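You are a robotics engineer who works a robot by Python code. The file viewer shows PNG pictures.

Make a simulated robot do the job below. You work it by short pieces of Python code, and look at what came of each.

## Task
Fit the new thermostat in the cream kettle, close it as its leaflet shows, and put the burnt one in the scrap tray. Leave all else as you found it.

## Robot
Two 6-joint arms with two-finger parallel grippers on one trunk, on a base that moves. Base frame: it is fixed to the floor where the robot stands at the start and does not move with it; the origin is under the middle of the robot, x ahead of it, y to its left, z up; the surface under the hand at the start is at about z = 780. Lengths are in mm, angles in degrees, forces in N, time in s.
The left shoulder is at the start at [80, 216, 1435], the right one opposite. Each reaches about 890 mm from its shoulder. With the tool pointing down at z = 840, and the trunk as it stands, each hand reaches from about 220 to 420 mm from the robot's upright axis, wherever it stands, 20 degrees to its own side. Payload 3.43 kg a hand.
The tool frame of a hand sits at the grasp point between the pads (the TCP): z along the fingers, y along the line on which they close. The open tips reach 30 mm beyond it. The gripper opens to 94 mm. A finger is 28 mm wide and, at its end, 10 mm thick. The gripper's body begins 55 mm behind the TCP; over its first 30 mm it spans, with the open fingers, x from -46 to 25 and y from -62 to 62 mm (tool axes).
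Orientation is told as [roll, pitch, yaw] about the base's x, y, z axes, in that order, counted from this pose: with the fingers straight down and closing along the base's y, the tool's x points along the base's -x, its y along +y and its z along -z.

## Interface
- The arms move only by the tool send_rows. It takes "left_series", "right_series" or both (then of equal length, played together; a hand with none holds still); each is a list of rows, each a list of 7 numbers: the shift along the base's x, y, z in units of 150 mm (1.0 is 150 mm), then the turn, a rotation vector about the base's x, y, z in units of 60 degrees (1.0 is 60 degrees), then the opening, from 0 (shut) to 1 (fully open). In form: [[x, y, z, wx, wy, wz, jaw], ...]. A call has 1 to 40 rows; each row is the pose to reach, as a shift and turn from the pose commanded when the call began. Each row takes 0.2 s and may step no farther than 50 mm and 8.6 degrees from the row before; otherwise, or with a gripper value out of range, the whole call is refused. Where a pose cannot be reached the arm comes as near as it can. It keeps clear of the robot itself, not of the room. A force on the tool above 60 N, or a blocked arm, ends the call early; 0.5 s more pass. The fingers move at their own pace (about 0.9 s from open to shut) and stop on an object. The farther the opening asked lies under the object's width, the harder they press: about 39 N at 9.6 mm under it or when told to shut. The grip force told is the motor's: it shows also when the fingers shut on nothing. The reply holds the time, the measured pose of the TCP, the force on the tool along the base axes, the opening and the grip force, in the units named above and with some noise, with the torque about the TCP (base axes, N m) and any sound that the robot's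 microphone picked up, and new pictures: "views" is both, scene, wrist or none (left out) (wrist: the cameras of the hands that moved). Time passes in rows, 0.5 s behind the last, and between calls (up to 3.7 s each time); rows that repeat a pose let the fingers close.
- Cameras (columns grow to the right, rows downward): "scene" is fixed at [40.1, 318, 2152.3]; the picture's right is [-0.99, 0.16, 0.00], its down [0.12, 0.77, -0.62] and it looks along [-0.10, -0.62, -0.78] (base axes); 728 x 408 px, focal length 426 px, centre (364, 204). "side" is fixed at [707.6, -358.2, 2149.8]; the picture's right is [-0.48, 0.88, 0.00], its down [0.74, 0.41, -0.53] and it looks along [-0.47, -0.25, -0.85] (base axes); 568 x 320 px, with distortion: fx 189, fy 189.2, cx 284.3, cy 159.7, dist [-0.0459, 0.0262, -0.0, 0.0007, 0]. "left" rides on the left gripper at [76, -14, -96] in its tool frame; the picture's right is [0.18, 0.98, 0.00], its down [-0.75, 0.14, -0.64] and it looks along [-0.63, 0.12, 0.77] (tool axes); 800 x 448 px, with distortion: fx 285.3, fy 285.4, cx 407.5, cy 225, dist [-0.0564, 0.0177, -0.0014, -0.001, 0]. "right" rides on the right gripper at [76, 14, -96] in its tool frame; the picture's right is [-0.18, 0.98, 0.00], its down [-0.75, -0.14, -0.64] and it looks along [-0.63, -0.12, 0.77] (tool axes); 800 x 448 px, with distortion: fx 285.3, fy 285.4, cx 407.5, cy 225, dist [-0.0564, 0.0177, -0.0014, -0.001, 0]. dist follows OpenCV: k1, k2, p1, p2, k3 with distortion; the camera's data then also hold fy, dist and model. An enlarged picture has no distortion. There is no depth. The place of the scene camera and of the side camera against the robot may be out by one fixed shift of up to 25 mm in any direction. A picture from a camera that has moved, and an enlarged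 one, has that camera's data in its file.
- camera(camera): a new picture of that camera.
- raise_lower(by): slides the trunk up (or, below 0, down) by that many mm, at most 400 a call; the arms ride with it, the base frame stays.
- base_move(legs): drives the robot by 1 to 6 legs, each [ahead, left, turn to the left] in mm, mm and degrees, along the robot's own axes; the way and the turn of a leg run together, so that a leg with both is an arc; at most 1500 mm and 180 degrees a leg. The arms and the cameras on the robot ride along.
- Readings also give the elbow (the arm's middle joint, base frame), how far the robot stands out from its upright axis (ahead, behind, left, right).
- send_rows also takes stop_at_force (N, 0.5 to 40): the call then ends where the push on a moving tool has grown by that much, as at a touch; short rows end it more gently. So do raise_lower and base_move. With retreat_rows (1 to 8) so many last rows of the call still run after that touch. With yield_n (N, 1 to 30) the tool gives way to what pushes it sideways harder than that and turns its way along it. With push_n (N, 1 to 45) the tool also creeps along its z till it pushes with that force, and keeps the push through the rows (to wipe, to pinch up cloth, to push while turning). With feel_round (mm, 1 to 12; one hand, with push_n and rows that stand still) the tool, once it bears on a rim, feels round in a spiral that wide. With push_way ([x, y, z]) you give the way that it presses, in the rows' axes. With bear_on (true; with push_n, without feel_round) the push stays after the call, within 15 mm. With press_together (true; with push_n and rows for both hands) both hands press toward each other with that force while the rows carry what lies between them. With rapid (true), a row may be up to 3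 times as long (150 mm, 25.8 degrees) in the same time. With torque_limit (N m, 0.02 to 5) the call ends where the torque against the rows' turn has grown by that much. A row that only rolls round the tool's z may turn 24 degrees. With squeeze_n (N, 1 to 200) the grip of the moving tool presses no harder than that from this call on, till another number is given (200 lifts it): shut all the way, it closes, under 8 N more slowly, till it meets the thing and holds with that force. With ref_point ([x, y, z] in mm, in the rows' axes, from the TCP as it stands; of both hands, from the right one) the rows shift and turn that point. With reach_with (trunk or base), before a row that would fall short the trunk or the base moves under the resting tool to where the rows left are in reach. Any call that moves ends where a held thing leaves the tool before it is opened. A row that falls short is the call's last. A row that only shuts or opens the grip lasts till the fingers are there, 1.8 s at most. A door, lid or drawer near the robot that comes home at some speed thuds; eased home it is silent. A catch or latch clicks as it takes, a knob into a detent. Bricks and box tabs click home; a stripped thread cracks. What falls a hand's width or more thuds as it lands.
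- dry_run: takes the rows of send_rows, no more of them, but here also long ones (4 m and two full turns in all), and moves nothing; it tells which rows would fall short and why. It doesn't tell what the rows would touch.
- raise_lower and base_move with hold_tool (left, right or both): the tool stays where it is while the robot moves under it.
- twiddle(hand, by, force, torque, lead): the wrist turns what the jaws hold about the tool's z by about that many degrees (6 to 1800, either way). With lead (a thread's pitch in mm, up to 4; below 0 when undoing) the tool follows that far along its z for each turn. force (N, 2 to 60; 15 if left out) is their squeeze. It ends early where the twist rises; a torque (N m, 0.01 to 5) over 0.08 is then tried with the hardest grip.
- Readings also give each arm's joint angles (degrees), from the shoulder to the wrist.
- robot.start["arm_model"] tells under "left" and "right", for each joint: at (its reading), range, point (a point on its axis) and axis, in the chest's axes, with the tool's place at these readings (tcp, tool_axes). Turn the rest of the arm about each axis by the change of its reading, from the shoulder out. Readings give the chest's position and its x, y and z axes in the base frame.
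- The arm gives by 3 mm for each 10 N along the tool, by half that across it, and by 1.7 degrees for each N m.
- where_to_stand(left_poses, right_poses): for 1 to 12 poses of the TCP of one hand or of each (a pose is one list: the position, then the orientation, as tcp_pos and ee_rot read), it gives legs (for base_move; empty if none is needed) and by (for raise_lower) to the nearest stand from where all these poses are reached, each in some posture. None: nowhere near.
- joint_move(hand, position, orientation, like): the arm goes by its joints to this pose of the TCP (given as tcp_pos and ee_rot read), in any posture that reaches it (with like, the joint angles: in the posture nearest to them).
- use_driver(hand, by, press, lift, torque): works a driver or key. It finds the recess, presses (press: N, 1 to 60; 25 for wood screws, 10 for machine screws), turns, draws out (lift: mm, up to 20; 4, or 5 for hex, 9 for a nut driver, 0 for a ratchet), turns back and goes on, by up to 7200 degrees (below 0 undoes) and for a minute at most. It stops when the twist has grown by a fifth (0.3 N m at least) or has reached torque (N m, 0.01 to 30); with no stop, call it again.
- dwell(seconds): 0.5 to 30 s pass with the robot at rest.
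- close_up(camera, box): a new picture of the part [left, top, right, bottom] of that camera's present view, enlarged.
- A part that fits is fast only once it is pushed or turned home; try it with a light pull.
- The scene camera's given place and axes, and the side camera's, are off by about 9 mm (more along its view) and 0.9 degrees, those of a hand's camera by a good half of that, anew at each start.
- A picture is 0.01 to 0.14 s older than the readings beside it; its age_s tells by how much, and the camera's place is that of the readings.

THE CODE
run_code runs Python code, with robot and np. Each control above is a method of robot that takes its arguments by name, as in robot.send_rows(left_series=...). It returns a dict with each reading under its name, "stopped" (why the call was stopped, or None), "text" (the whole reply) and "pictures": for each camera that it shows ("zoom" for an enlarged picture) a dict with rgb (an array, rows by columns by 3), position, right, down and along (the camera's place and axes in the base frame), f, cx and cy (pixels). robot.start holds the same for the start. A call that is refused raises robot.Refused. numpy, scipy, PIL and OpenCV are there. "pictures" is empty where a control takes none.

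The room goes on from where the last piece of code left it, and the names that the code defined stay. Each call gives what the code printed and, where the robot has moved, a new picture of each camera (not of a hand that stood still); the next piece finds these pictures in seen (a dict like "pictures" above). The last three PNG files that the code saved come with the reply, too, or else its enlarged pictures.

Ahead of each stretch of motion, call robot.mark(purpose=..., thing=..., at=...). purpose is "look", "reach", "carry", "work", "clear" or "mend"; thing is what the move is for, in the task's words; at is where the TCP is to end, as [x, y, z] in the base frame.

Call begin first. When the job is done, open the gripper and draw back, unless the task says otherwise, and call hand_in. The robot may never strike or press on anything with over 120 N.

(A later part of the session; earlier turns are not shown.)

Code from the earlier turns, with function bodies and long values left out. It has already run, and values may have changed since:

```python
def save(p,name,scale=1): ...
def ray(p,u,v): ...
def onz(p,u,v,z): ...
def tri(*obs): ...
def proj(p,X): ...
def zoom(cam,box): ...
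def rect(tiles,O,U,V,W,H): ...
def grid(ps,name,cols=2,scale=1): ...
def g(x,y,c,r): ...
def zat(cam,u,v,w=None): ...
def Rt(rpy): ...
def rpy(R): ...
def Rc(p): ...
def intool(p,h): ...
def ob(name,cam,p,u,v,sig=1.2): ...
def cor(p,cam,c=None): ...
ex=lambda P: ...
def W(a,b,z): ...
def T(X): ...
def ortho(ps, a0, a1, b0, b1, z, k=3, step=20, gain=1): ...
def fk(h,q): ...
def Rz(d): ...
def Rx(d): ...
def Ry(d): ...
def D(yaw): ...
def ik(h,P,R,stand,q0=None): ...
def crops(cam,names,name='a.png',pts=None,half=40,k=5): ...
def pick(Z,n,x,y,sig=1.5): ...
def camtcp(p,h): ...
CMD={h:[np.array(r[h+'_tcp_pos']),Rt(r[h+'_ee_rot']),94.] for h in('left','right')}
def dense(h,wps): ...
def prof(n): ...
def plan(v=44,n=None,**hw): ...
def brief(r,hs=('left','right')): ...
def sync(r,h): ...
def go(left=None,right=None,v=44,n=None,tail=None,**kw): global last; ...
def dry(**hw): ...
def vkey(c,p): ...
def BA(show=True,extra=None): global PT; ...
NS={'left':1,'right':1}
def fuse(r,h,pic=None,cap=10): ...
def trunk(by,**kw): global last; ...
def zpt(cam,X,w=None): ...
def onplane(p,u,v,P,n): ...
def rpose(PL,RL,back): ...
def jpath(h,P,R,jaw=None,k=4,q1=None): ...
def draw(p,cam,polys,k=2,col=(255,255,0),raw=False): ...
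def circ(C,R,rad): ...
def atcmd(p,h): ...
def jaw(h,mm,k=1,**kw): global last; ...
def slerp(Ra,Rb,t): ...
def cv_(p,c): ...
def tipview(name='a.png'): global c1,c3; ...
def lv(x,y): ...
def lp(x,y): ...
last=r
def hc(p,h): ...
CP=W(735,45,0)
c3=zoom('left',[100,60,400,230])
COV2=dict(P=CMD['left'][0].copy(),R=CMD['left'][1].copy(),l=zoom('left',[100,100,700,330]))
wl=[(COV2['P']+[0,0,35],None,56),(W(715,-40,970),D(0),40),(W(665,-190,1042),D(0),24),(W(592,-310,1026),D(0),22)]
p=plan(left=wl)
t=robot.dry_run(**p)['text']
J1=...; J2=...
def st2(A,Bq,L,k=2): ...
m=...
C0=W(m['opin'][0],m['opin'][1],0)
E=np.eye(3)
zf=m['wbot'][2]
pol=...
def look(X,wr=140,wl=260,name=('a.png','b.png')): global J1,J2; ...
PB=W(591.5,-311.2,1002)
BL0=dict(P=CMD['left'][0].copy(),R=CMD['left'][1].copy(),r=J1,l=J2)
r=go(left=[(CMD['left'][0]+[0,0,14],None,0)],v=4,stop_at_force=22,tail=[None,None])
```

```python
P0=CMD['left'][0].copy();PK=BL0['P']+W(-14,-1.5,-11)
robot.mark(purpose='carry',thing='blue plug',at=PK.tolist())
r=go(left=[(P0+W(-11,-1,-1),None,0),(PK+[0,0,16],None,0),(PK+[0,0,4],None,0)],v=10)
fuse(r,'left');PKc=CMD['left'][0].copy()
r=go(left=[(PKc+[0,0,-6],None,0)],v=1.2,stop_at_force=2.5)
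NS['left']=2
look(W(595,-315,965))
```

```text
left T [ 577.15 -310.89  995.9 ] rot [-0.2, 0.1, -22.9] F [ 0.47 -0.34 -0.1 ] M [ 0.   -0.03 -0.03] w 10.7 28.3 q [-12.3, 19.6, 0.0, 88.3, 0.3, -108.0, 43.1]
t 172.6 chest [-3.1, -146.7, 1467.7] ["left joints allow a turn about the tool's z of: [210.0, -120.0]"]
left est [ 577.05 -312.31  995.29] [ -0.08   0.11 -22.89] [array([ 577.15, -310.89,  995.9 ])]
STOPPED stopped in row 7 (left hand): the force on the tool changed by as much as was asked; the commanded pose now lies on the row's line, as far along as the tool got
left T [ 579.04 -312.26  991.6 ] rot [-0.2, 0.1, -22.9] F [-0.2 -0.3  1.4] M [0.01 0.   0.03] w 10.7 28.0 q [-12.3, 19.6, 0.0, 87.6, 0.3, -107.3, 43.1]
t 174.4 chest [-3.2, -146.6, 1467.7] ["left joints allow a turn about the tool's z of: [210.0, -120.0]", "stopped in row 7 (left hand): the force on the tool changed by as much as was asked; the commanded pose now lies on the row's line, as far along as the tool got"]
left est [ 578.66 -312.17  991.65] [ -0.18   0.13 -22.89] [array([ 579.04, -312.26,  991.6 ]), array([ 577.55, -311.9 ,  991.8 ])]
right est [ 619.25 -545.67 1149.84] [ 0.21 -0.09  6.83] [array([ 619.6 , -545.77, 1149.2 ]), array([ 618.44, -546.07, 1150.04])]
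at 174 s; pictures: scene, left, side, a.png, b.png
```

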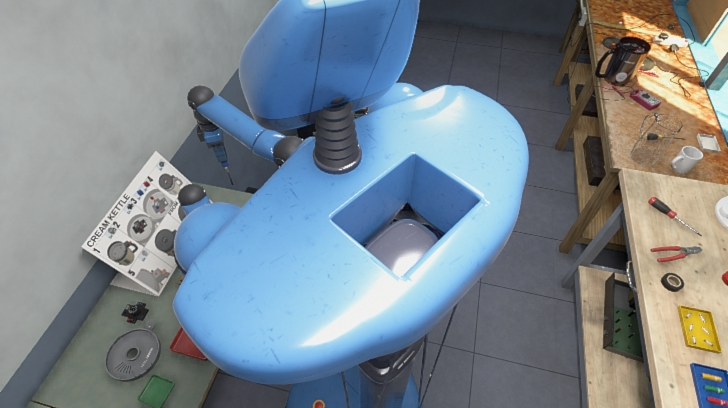

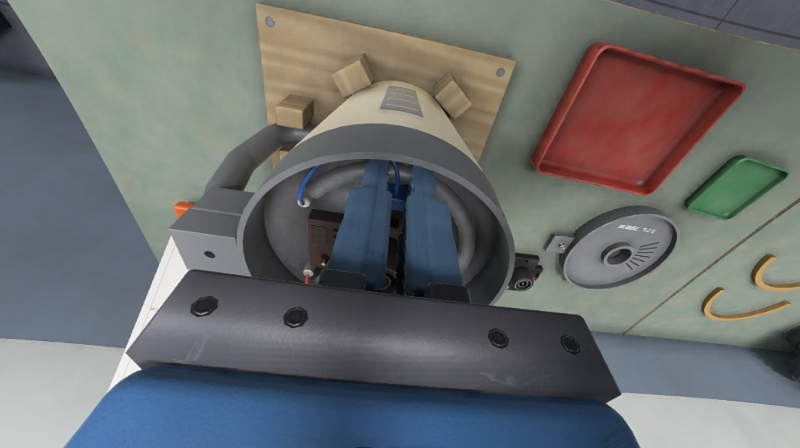

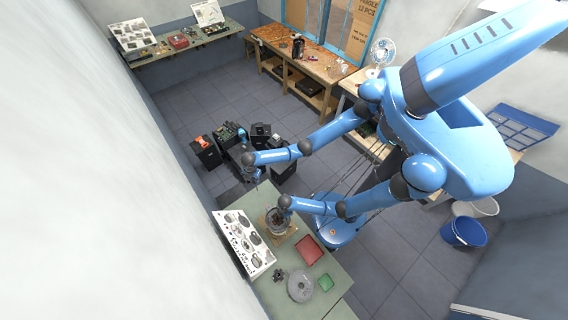

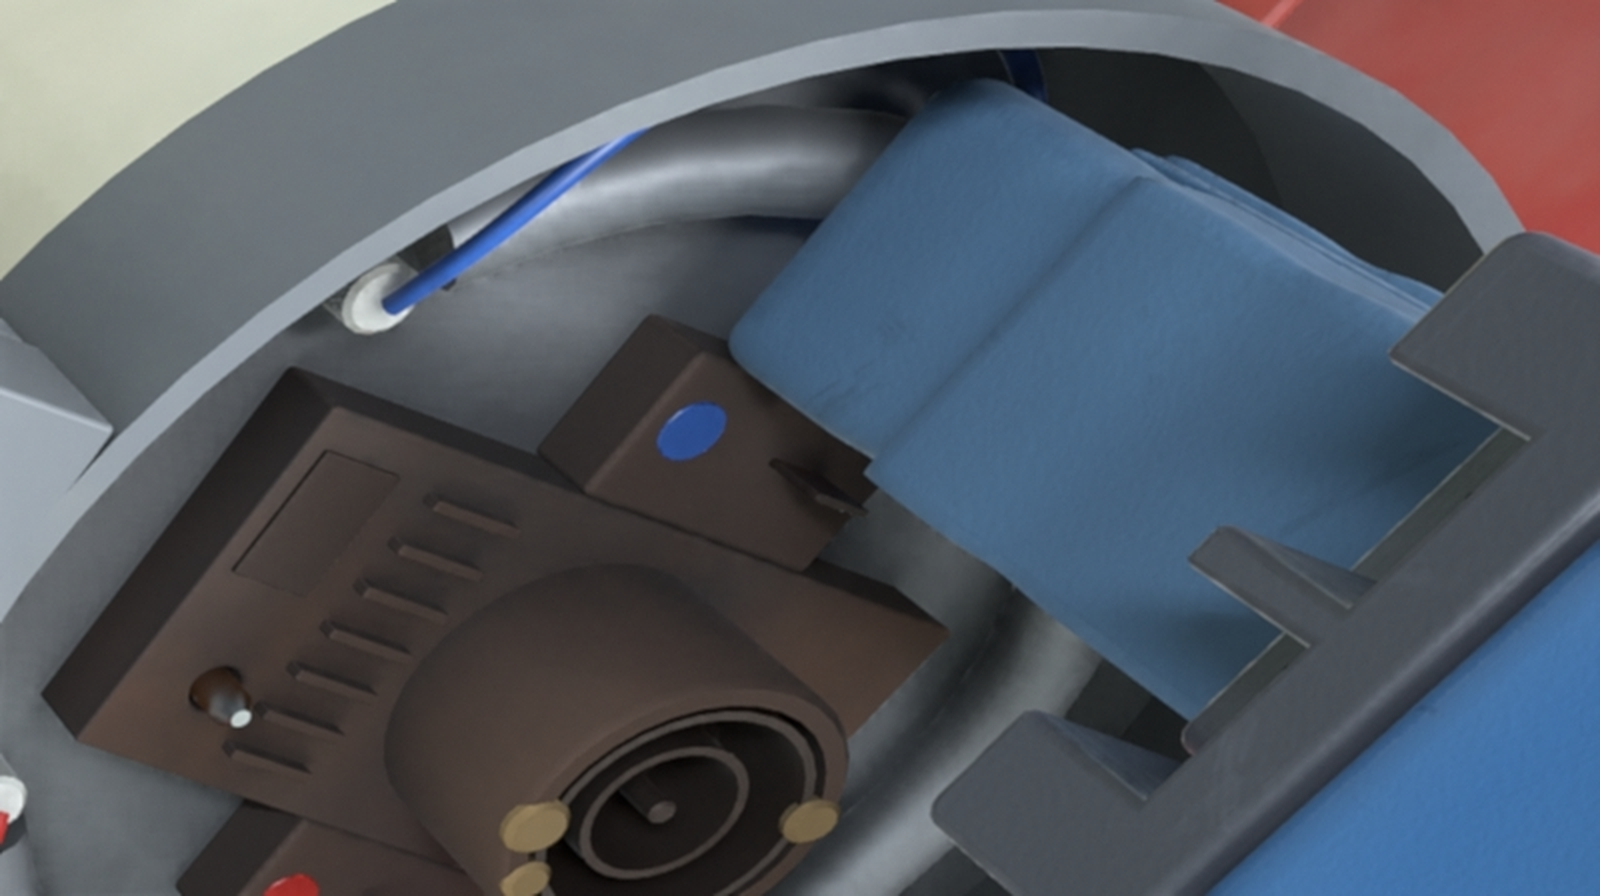

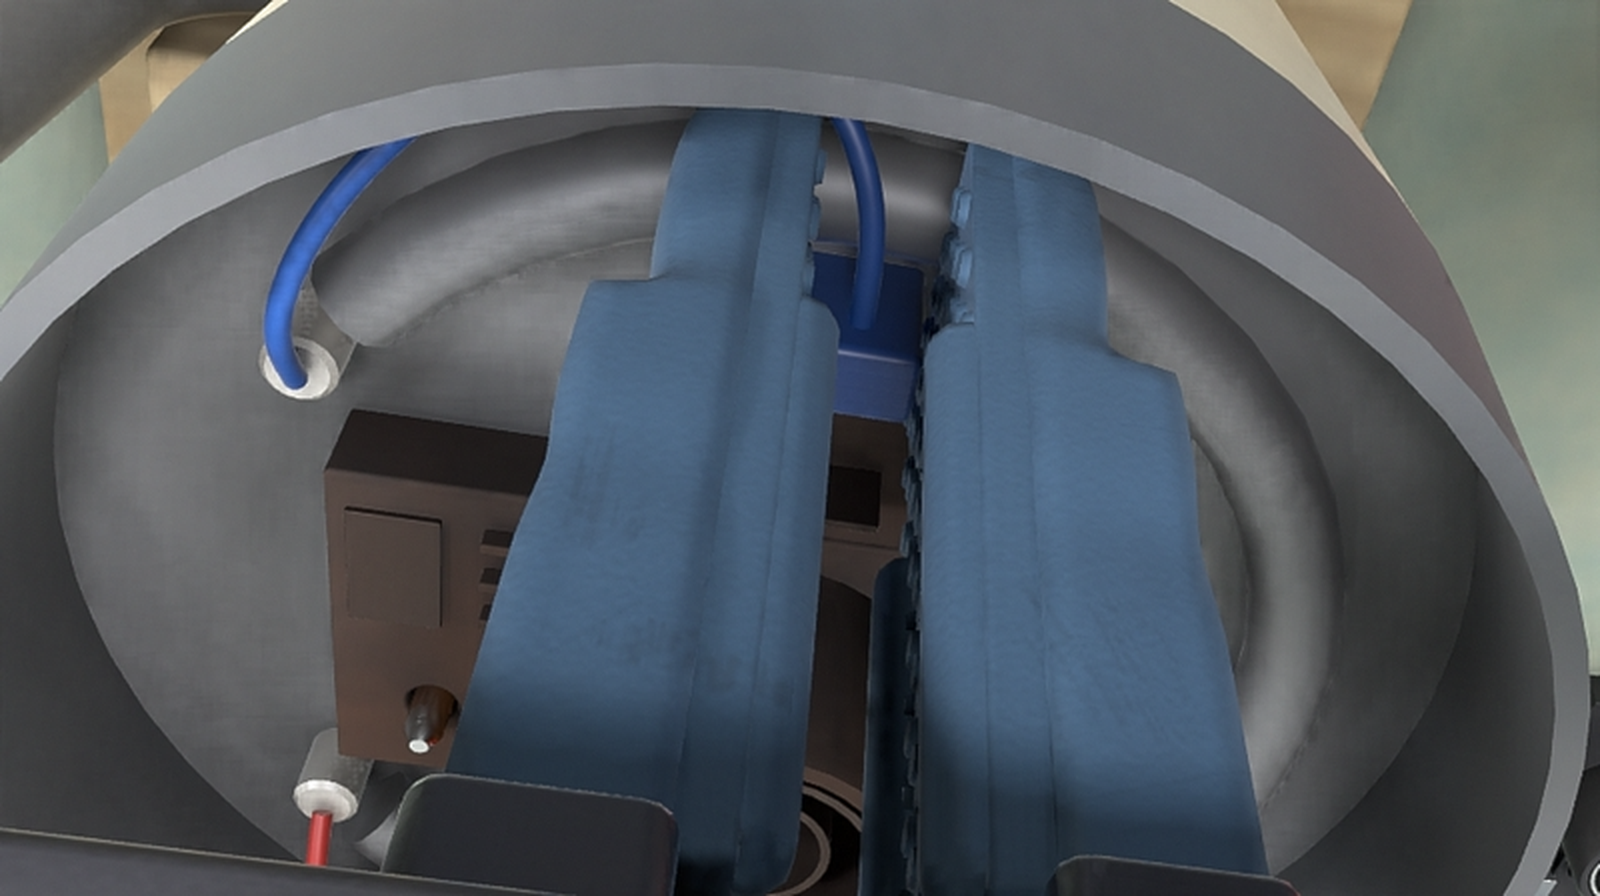

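```python
BL1=dict(P=CMD['left'][0].copy(),R=CMD['left'][1].copy(),r=J1,l=J2)
P0=CMD['left'][0].copy()
robot.mark(purpose='clear',thing='blue plug',at=(P0+[0,0,25]).tolist())
r=jaw('left',18)
robot.mark(purpose='reach',thing='red plug',at=W(663.3,-311,1002).tolist())
r=go(left=[(P0+[0,0,22],None,18),(W(596,-311.5,1028),D(0.3),20),(W(648,-311,1029),None,22),(W(663.3,-311,1017),None,22)],v=22)
look(W(630,-315,965),170,330)
```

```text
left T [ 576.94 -312.18  992.3 ] rot [-0.1, 0.1, -22.9] F [0.64 0.27 0.7 ] M [ 0.01 -0.02  0.  ] w 17.2 0.4 q [-12.4, 19.6, 0.0, 87.7, 0.2, -107.3, 43.2]
t 175.2 chest [-3.0, -146.7, 1467.7] ['left_mean force: [0.44, 0.23, 0.9]', 'right_mean force: [-0.06, 0.28, -0.93]', "left joints allow a turn about the tool's z of: [210.0, -120.0]"]
left T [ 662.48 -311.13 1016.9 ] rot [0.5, 0.0, -23.1] F [0.07 0.35 0.  ] M [-0.    0.01  0.02] w 20.5 0.0 q [-6.3, 31.1, 0.0, 73.8, -0.5, -105.1, 36.9]
t 177.1 chest [-3.2, -146.8, 1467.7] ["left joints allow a turn about the tool's z of: [210.0, -130.0]"]
left est [ 662.73 -310.88 1016.97] [  0.17  -0.03 -22.86] [array([ 662.48, -311.13, 1016.9 ]), array([ 660.72, -310.17, 1016.94])]
right est [ 619.23 -545.73 1149.79] [ 0.22 -0.09  6.83] [array([ 619.64, -545.86, 1149.1 ]), array([ 618.59, -546.2 , 1149.93])]
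at 177 s; pictures: scene, left, side, a.png, b.png
```

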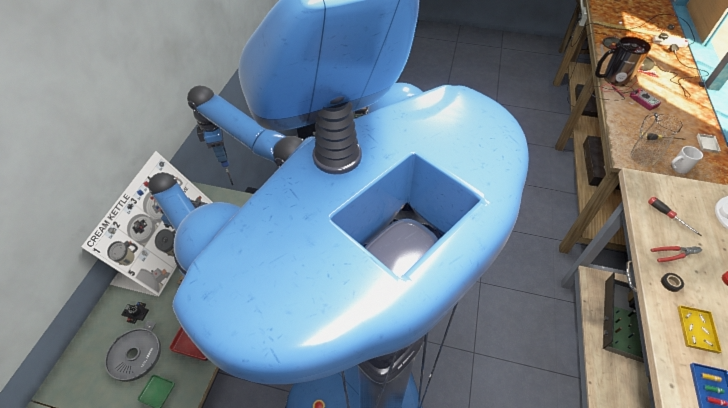

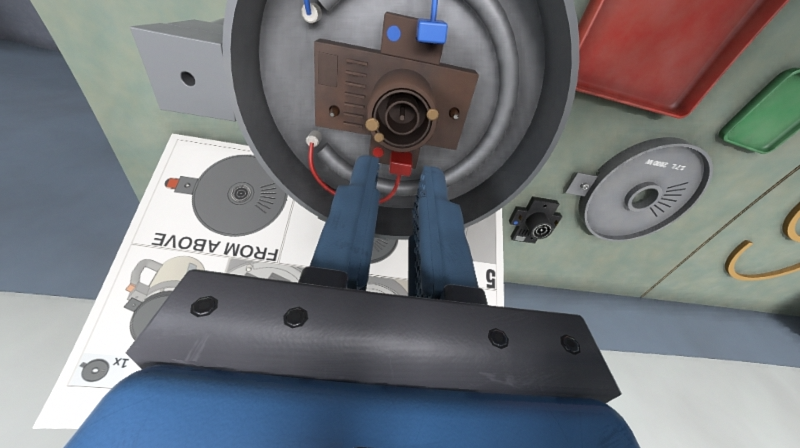

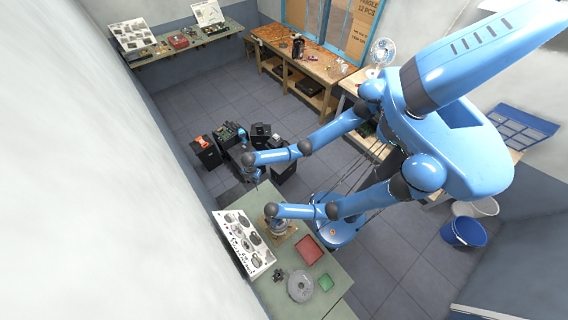

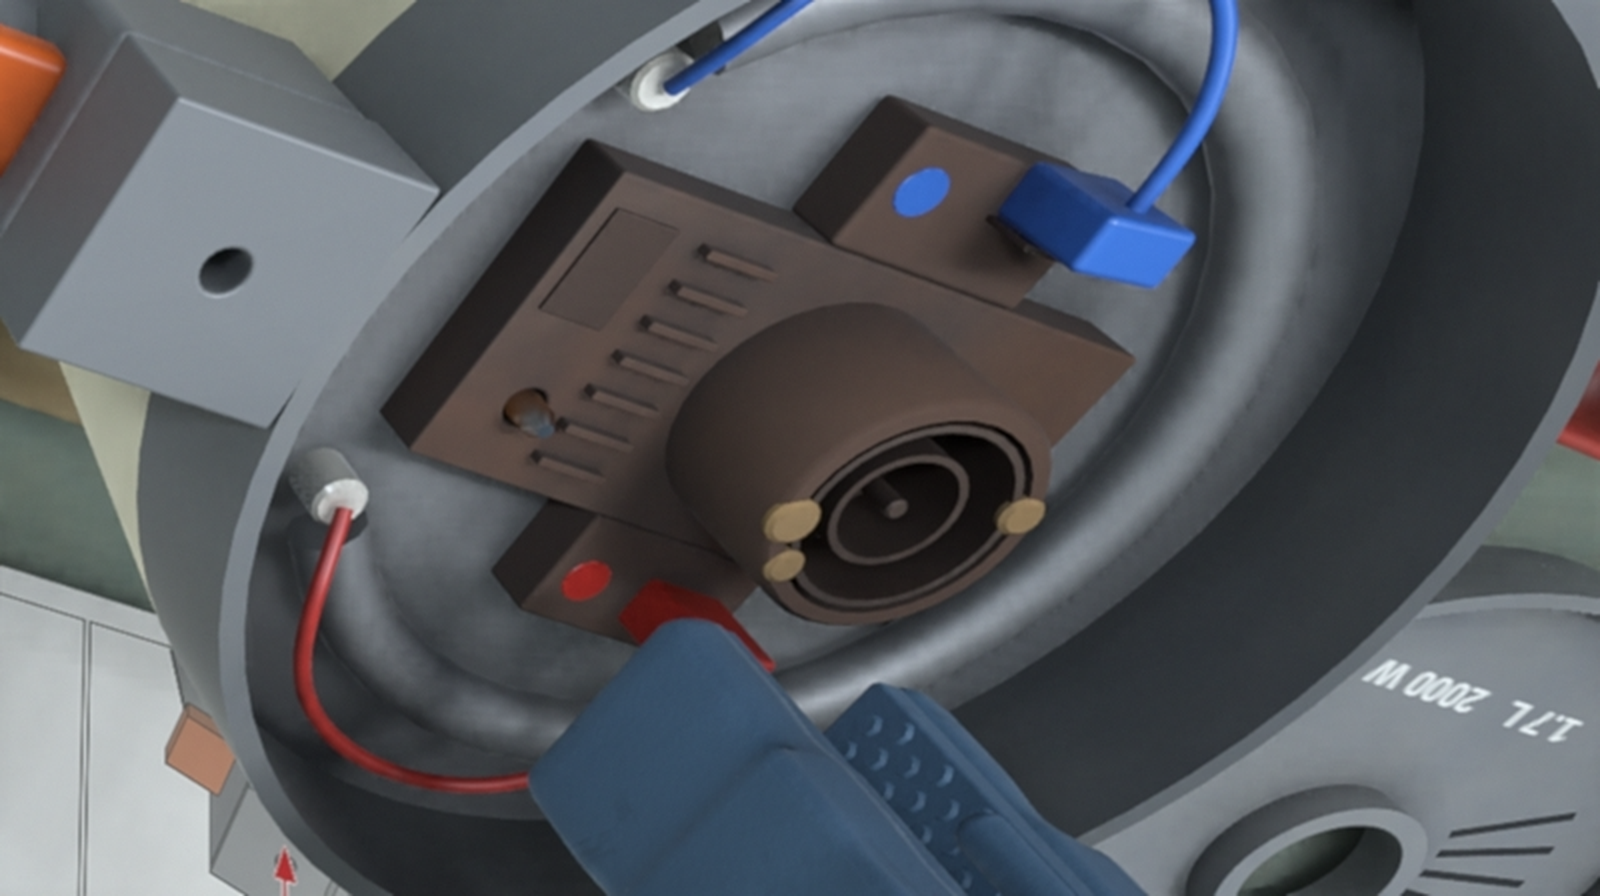

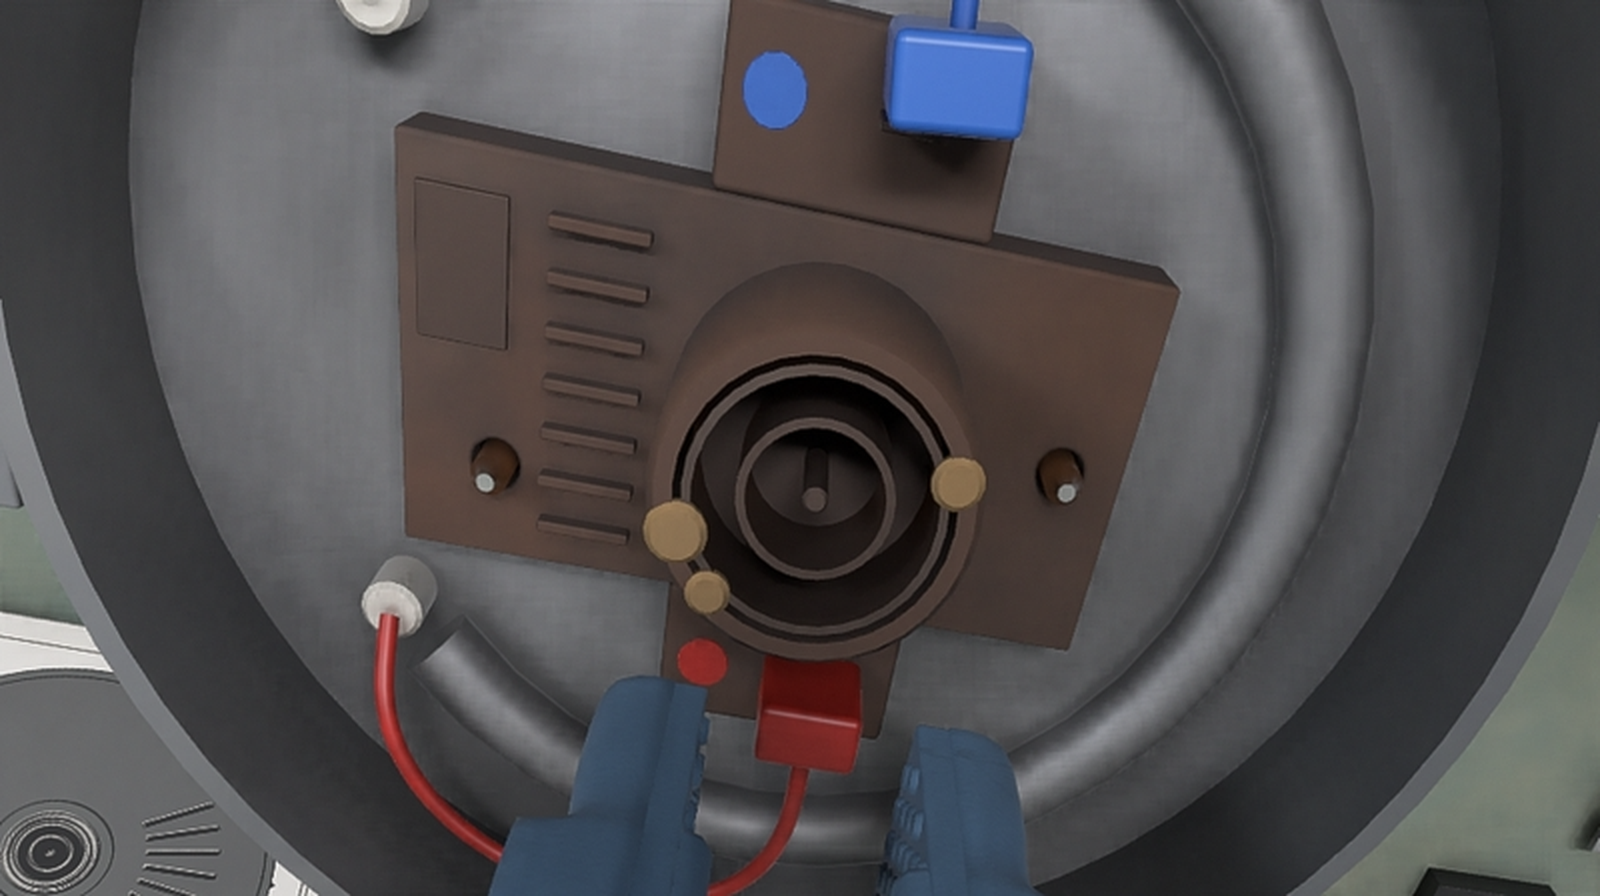

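```python
m=st2(J1,J2,(('top -a-b',(1112,215),(899,30)),('top +a-b',(1069,268),(892,122)),('top -a+b',(1194,237),(1032,42)),('top +a+b',(1153,287),(1020,138)),('bd',(921,192),(775,90)),('rd',(587,580),(702,661)),('p2',(546,428),(485,481)),('ctop',(624,171),(395,130)),('c2',(1134,358),(1180,292)),('c3',(410,448),(405,535)),('opin',(896,508),(815,499)),('rpost',(340,501),(390,609)),('blob',(1022,517),(958,484))))
print('p1',T(onz(J2,1067/2,493/2,m['p2'][2])))
for uv in ((762,708),(861,722),(853,772),(755,759)): print(T(onz(J2,uv[0]/2,uv[1]/2,m['bd'][2]+16.5)))
OLD=dict(m=m,r=J1,l=J2)
a=zpt('right',W(596,-311,972),60);b=zpt('left',W(596,-311,972),130);c=zpt('side',W(596,-311,972),50)
grid([a,b,c],'a.png')
```

```text
top -a-b [ 591.5  -314.19  977.67] [1.1, 1.1]
top +a-b [ 597.97 -313.44  977.67] [0.9, 0.9]
top -a+b [ 590.34 -303.34  977.83] [0.9, 0.9]
top +a+b [ 596.81 -302.48  977.8 ] [1.0, 1.0]
bd [ 598.99 -323.84  963.3 ] [1.0, 1.0]
rd [ 656.46 -323.49  963.97] [0.9, 0.9]
p2 [ 637.97 -348.37  968.88] [1.1, 1.1]
ctop [ 608.72 -358.55  962.86] [1.3, 1.3]
c2 [ 607.91 -280.98  962.59] [1.0, 1.0]
c3 [ 647.87 -358.17  963.31] [1.1, 1.1]
opin [ 627.72 -314.62  985.01] [0.9, 0.9]
rpost [ 657.92 -360.43  961.77] [1.0, 1.0]
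blob [ 623.   -302.09  987.56] [0.9, 0.9]
p1 [ 628.52 -287.67  968.88]
[ 653.89 -315.96  979.8 ]
[ 653.47 -304.99  979.8 ]
[ 659.8  -304.62  979.8 ]
[ 660.28 -315.76  979.8 ]
at 177 s; pictures: a.png
```

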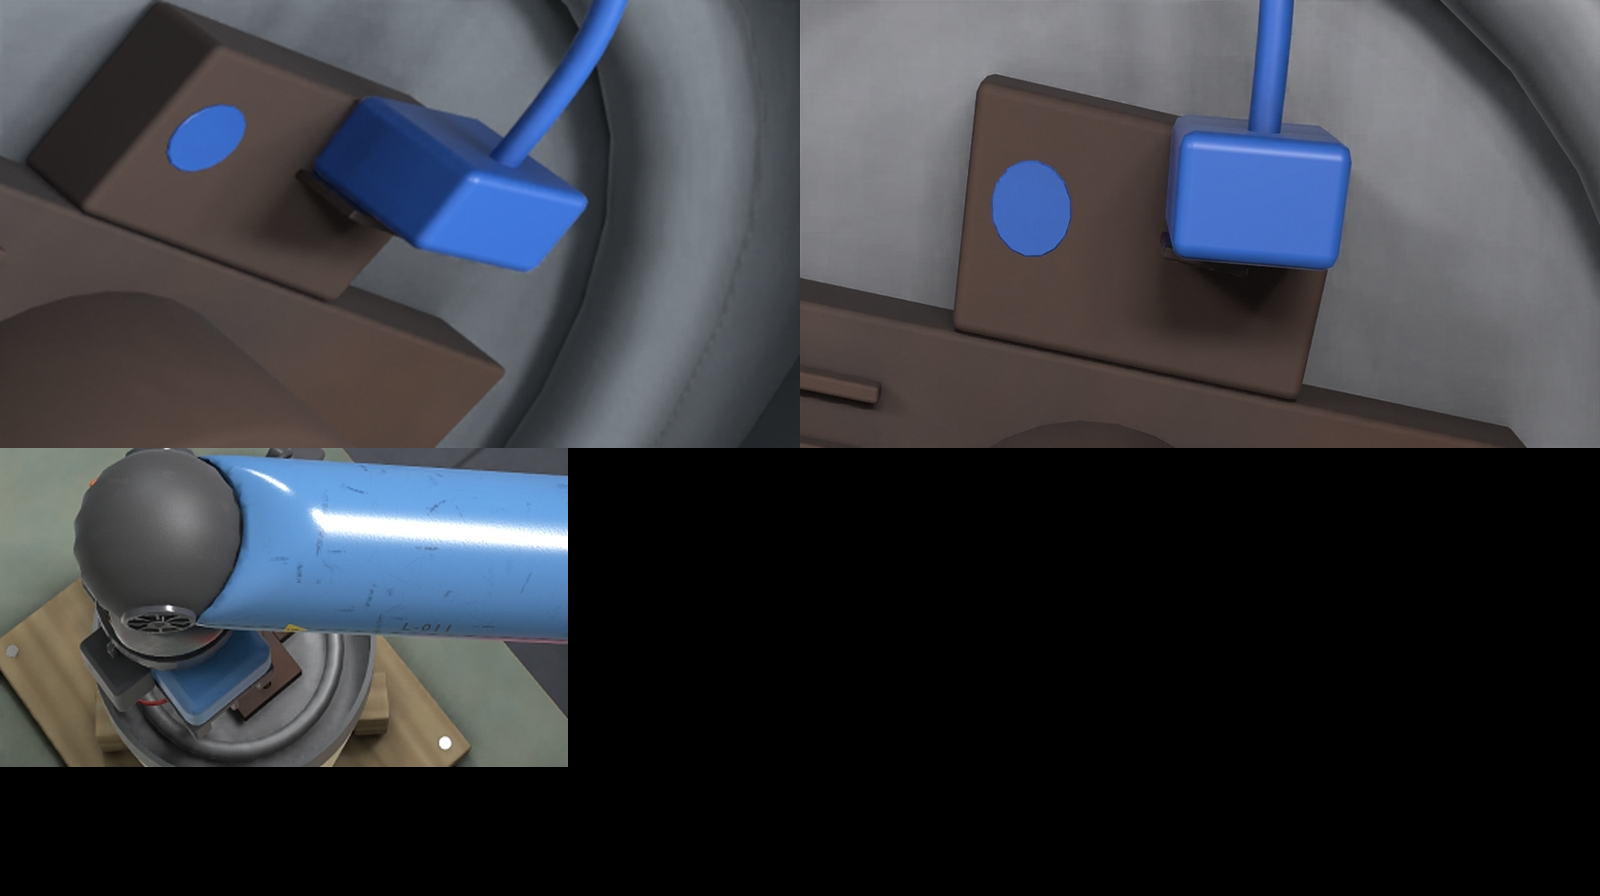

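```python
PRD=W(664,-310.4,1002.3)
r=go(left=[(PRD,D(0.3),21)],v=12,tail=[0,0],squeeze_n=30)
look(W(660,-320,970));RD0=dict(P=CMD['left'][0].copy(),R=CMD['left'][1].copy(),r=J1,l=J2)
assert 8<r['left_width']<12.5
robot.mark(purpose='work',thing='red plug',at=(PRD+[0,0,14]).tolist())
r=go(left=[(CMD['left'][0]+[0,0,14],None,0)],v=4,stop_at_force=22)
assert not r['stopped']
P0=CMD['left'][0].copy();P1=P0+W(36,-8,8)
robot.mark(purpose='carry',thing='red plug',at=P1.tolist())
r=go(left=[(P0+W(12,-2,5),None,0),(P1,D(-8),0)],v=5,stop_at_force=4,tail=[None]*3)
look(W(680,-335,975),170,400);save(zpt('side',W(680,-335,975),60),'c.png',2)
```

```text
left T [ 665.49 -310.28 1002.2 ] rot [0.1, -0.1, -22.4] F [-0.06  0.41  0.3 ] M [-0.03 -0.    0.02] w 11.3 26.1 q [-6.0, 30.9, 0.0, 71.6, -0.2, -102.3, 37.2]
t 178.8 chest [-2.7, -146.7, 1467.7] ['left_mean force: [1.45, 0.46, -0.42]', 'right_mean force: [-0.15, -0.05, -1.29]', "left joints allow a turn about the tool's z of: [210.0, -130.0]"]
left est [ 664.08 -310.54 1002.17] [  0.02  -0.03 -22.71] [array([ 665.49, -310.28, 1002.2 ]), array([ 663.18, -311.61, 1001.33])]
right est [ 619.27 -545.74 1149.75] [ 0.22 -0.08  6.83] [array([ 620.1 , -545.66, 1149.  ]), array([ 618.99, -545.93, 1149.91])]
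left T [ 664.03 -310.68 1017.3 ] rot [0.1, -0.1, -22.4] F [-0.49  0.12 -0.1 ] M [-0.01  0.02  0.  ] w 11.2 26.3 q [-6.0, 31.0, 0.0, 73.8, -0.2, -104.8, 37.2]
t 180.3 chest [-3.0, -146.9, 1467.7] ["left joints allow a turn about the tool's z of: [210.0, -130.0]", 'heard: pop']
left T [ 700.25 -319.37 1024.4 ] rot [0.2, 0.1, -30.8] F [-1.1   0.29 -0.7 ] M [ 0.05  0.02 -0.03] w 11.0 25.4 q [-4.5, 37.9, 0.0, 63.5, 0.0, -101.4, 27.4]
t 184.2 chest [-3.1, -146.7, 1467.7] ['left_mean force: [-0.34, 0.34, -0.08]', 'right_mean force: [-0.07, -0.22, -0.71]', "left joints allow a turn about the tool's z of: [200.0, -140.0]"]
left est [ 699.91 -318.66 1024.35] [  0.03   0.02 -31.04] [array([ 700.25, -319.37, 1024.4 ]), array([ 698.13, -318.92, 1025.72])]
right est [ 619.26 -545.77 1149.72] [ 0.23 -0.08  6.84] [array([ 619.73, -545.82, 1149.1 ]), array([ 618.56, -546.13, 1150.03])]
at 184 s; pictures: scene, left, side, a.png, b.png, c.png
```

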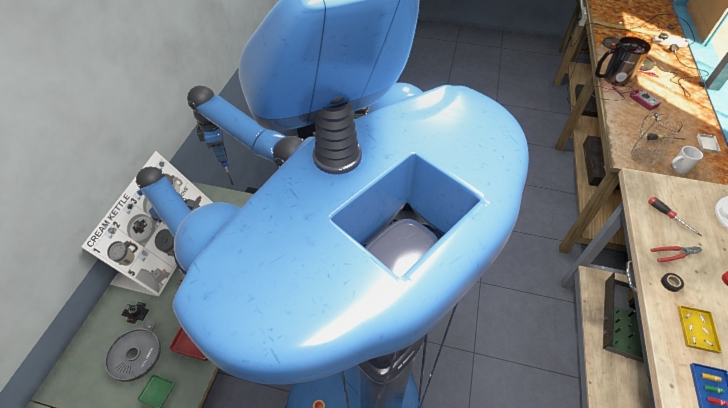

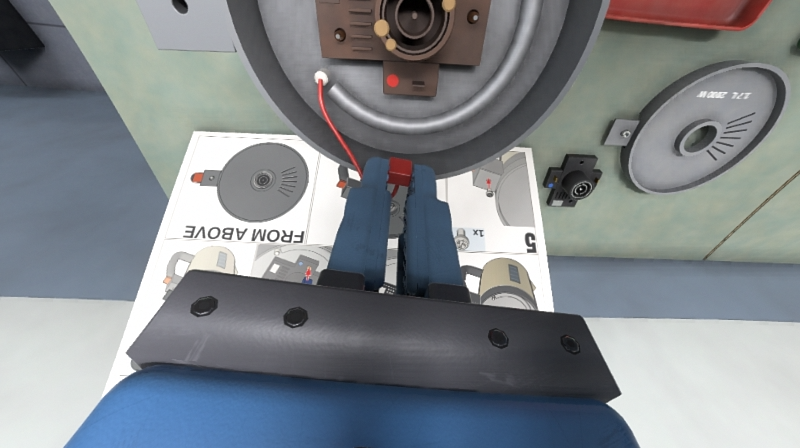

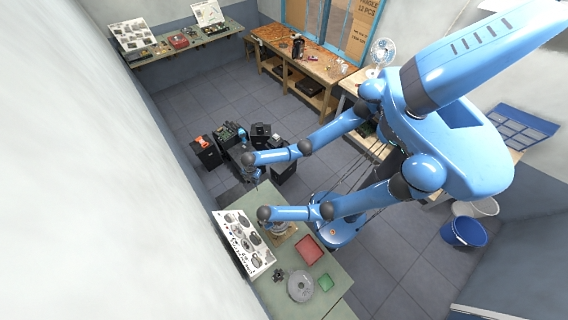

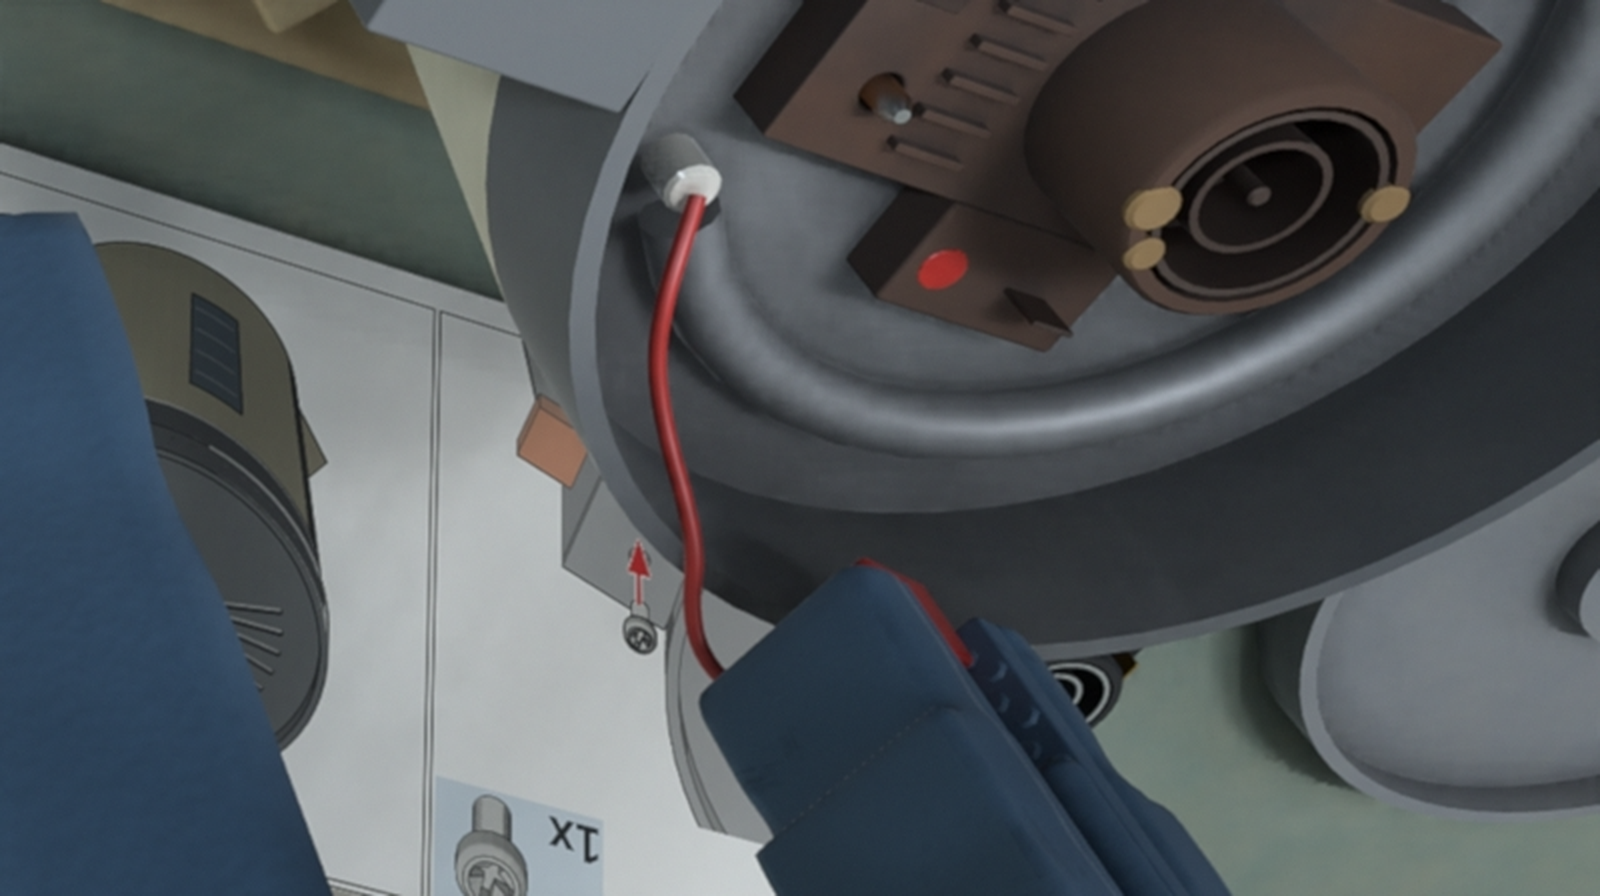

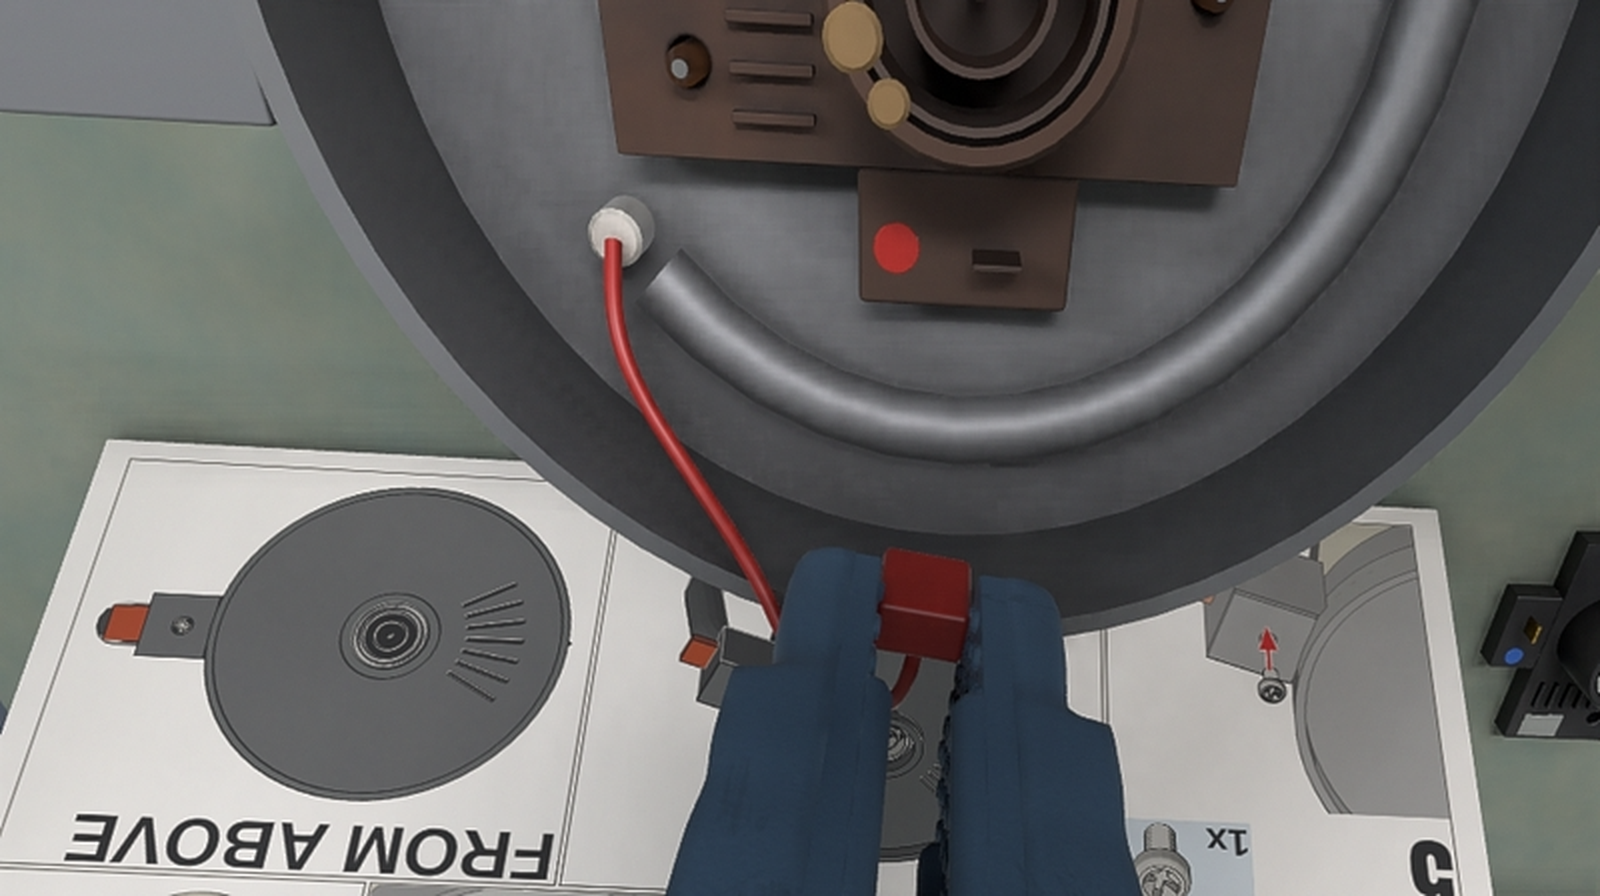

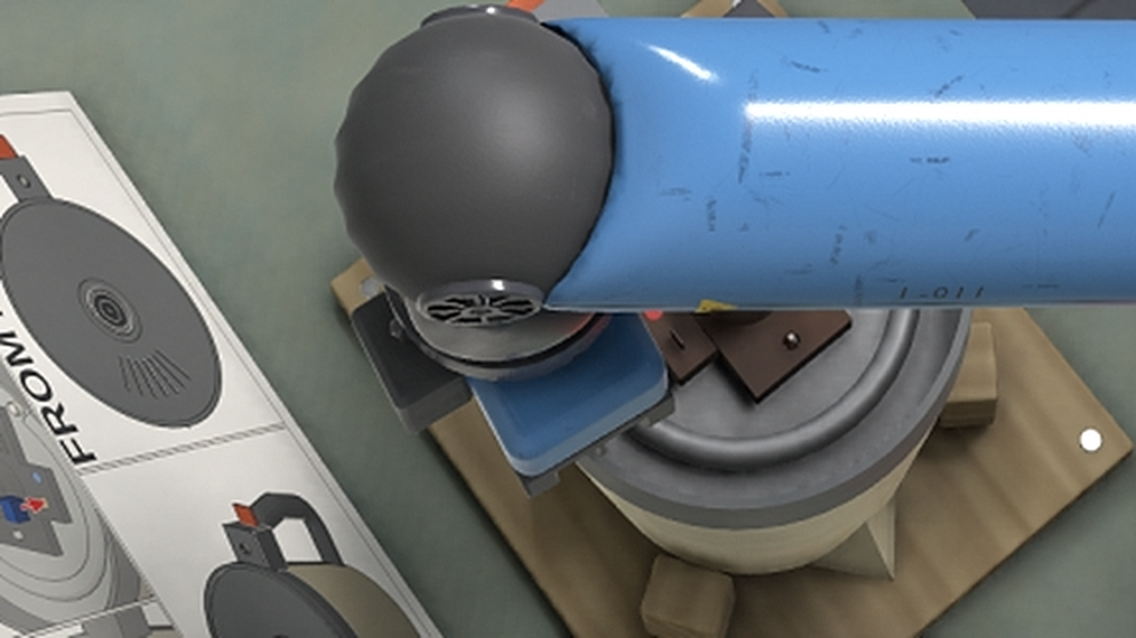

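```python
RD1=dict(P=CMD['left'][0].copy(),R=CMD['left'][1].copy(),r=J1,l=J2)
robot.mark(purpose='clear',thing='red plug',at=CMD['left'][0].tolist())
r=jaw('left',21,2)
look(W(660,-325,975),200,400)
```

```text
left T [ 700.61 -319.22 1024.3 ] rot [0.2, 0.1, -30.8] F [ 0.45  0.73 -0.7 ] M [ 0.02 -0.    0.01] w 20.9 0.0 q [-4.5, 37.9, 0.0, 63.4, 0.0, -101.4, 27.3]
t 185.2 chest [-3.0, -146.7, 1467.7] ['left_mean force: [0.09, -0.11, 0.07]', 'right_mean force: [0.24, 0.03, -0.86]', "left joints allow a turn about the tool's z of: [200.0, -140.0]"]
left est [ 699.83 -318.73 1024.47] [  0.05   0.03 -30.99] [array([ 700.61, -319.22, 1024.3 ]), array([ 698.51, -318.83, 1025.6 ])]
right est [ 619.25 -545.79 1149.7 ] [ 0.23 -0.08  6.84] [array([ 619.73, -545.82, 1149.1 ]), array([ 618.69, -546.18, 1149.93])]
at 185 s; pictures: scene, left, side, a.png, b.png
```

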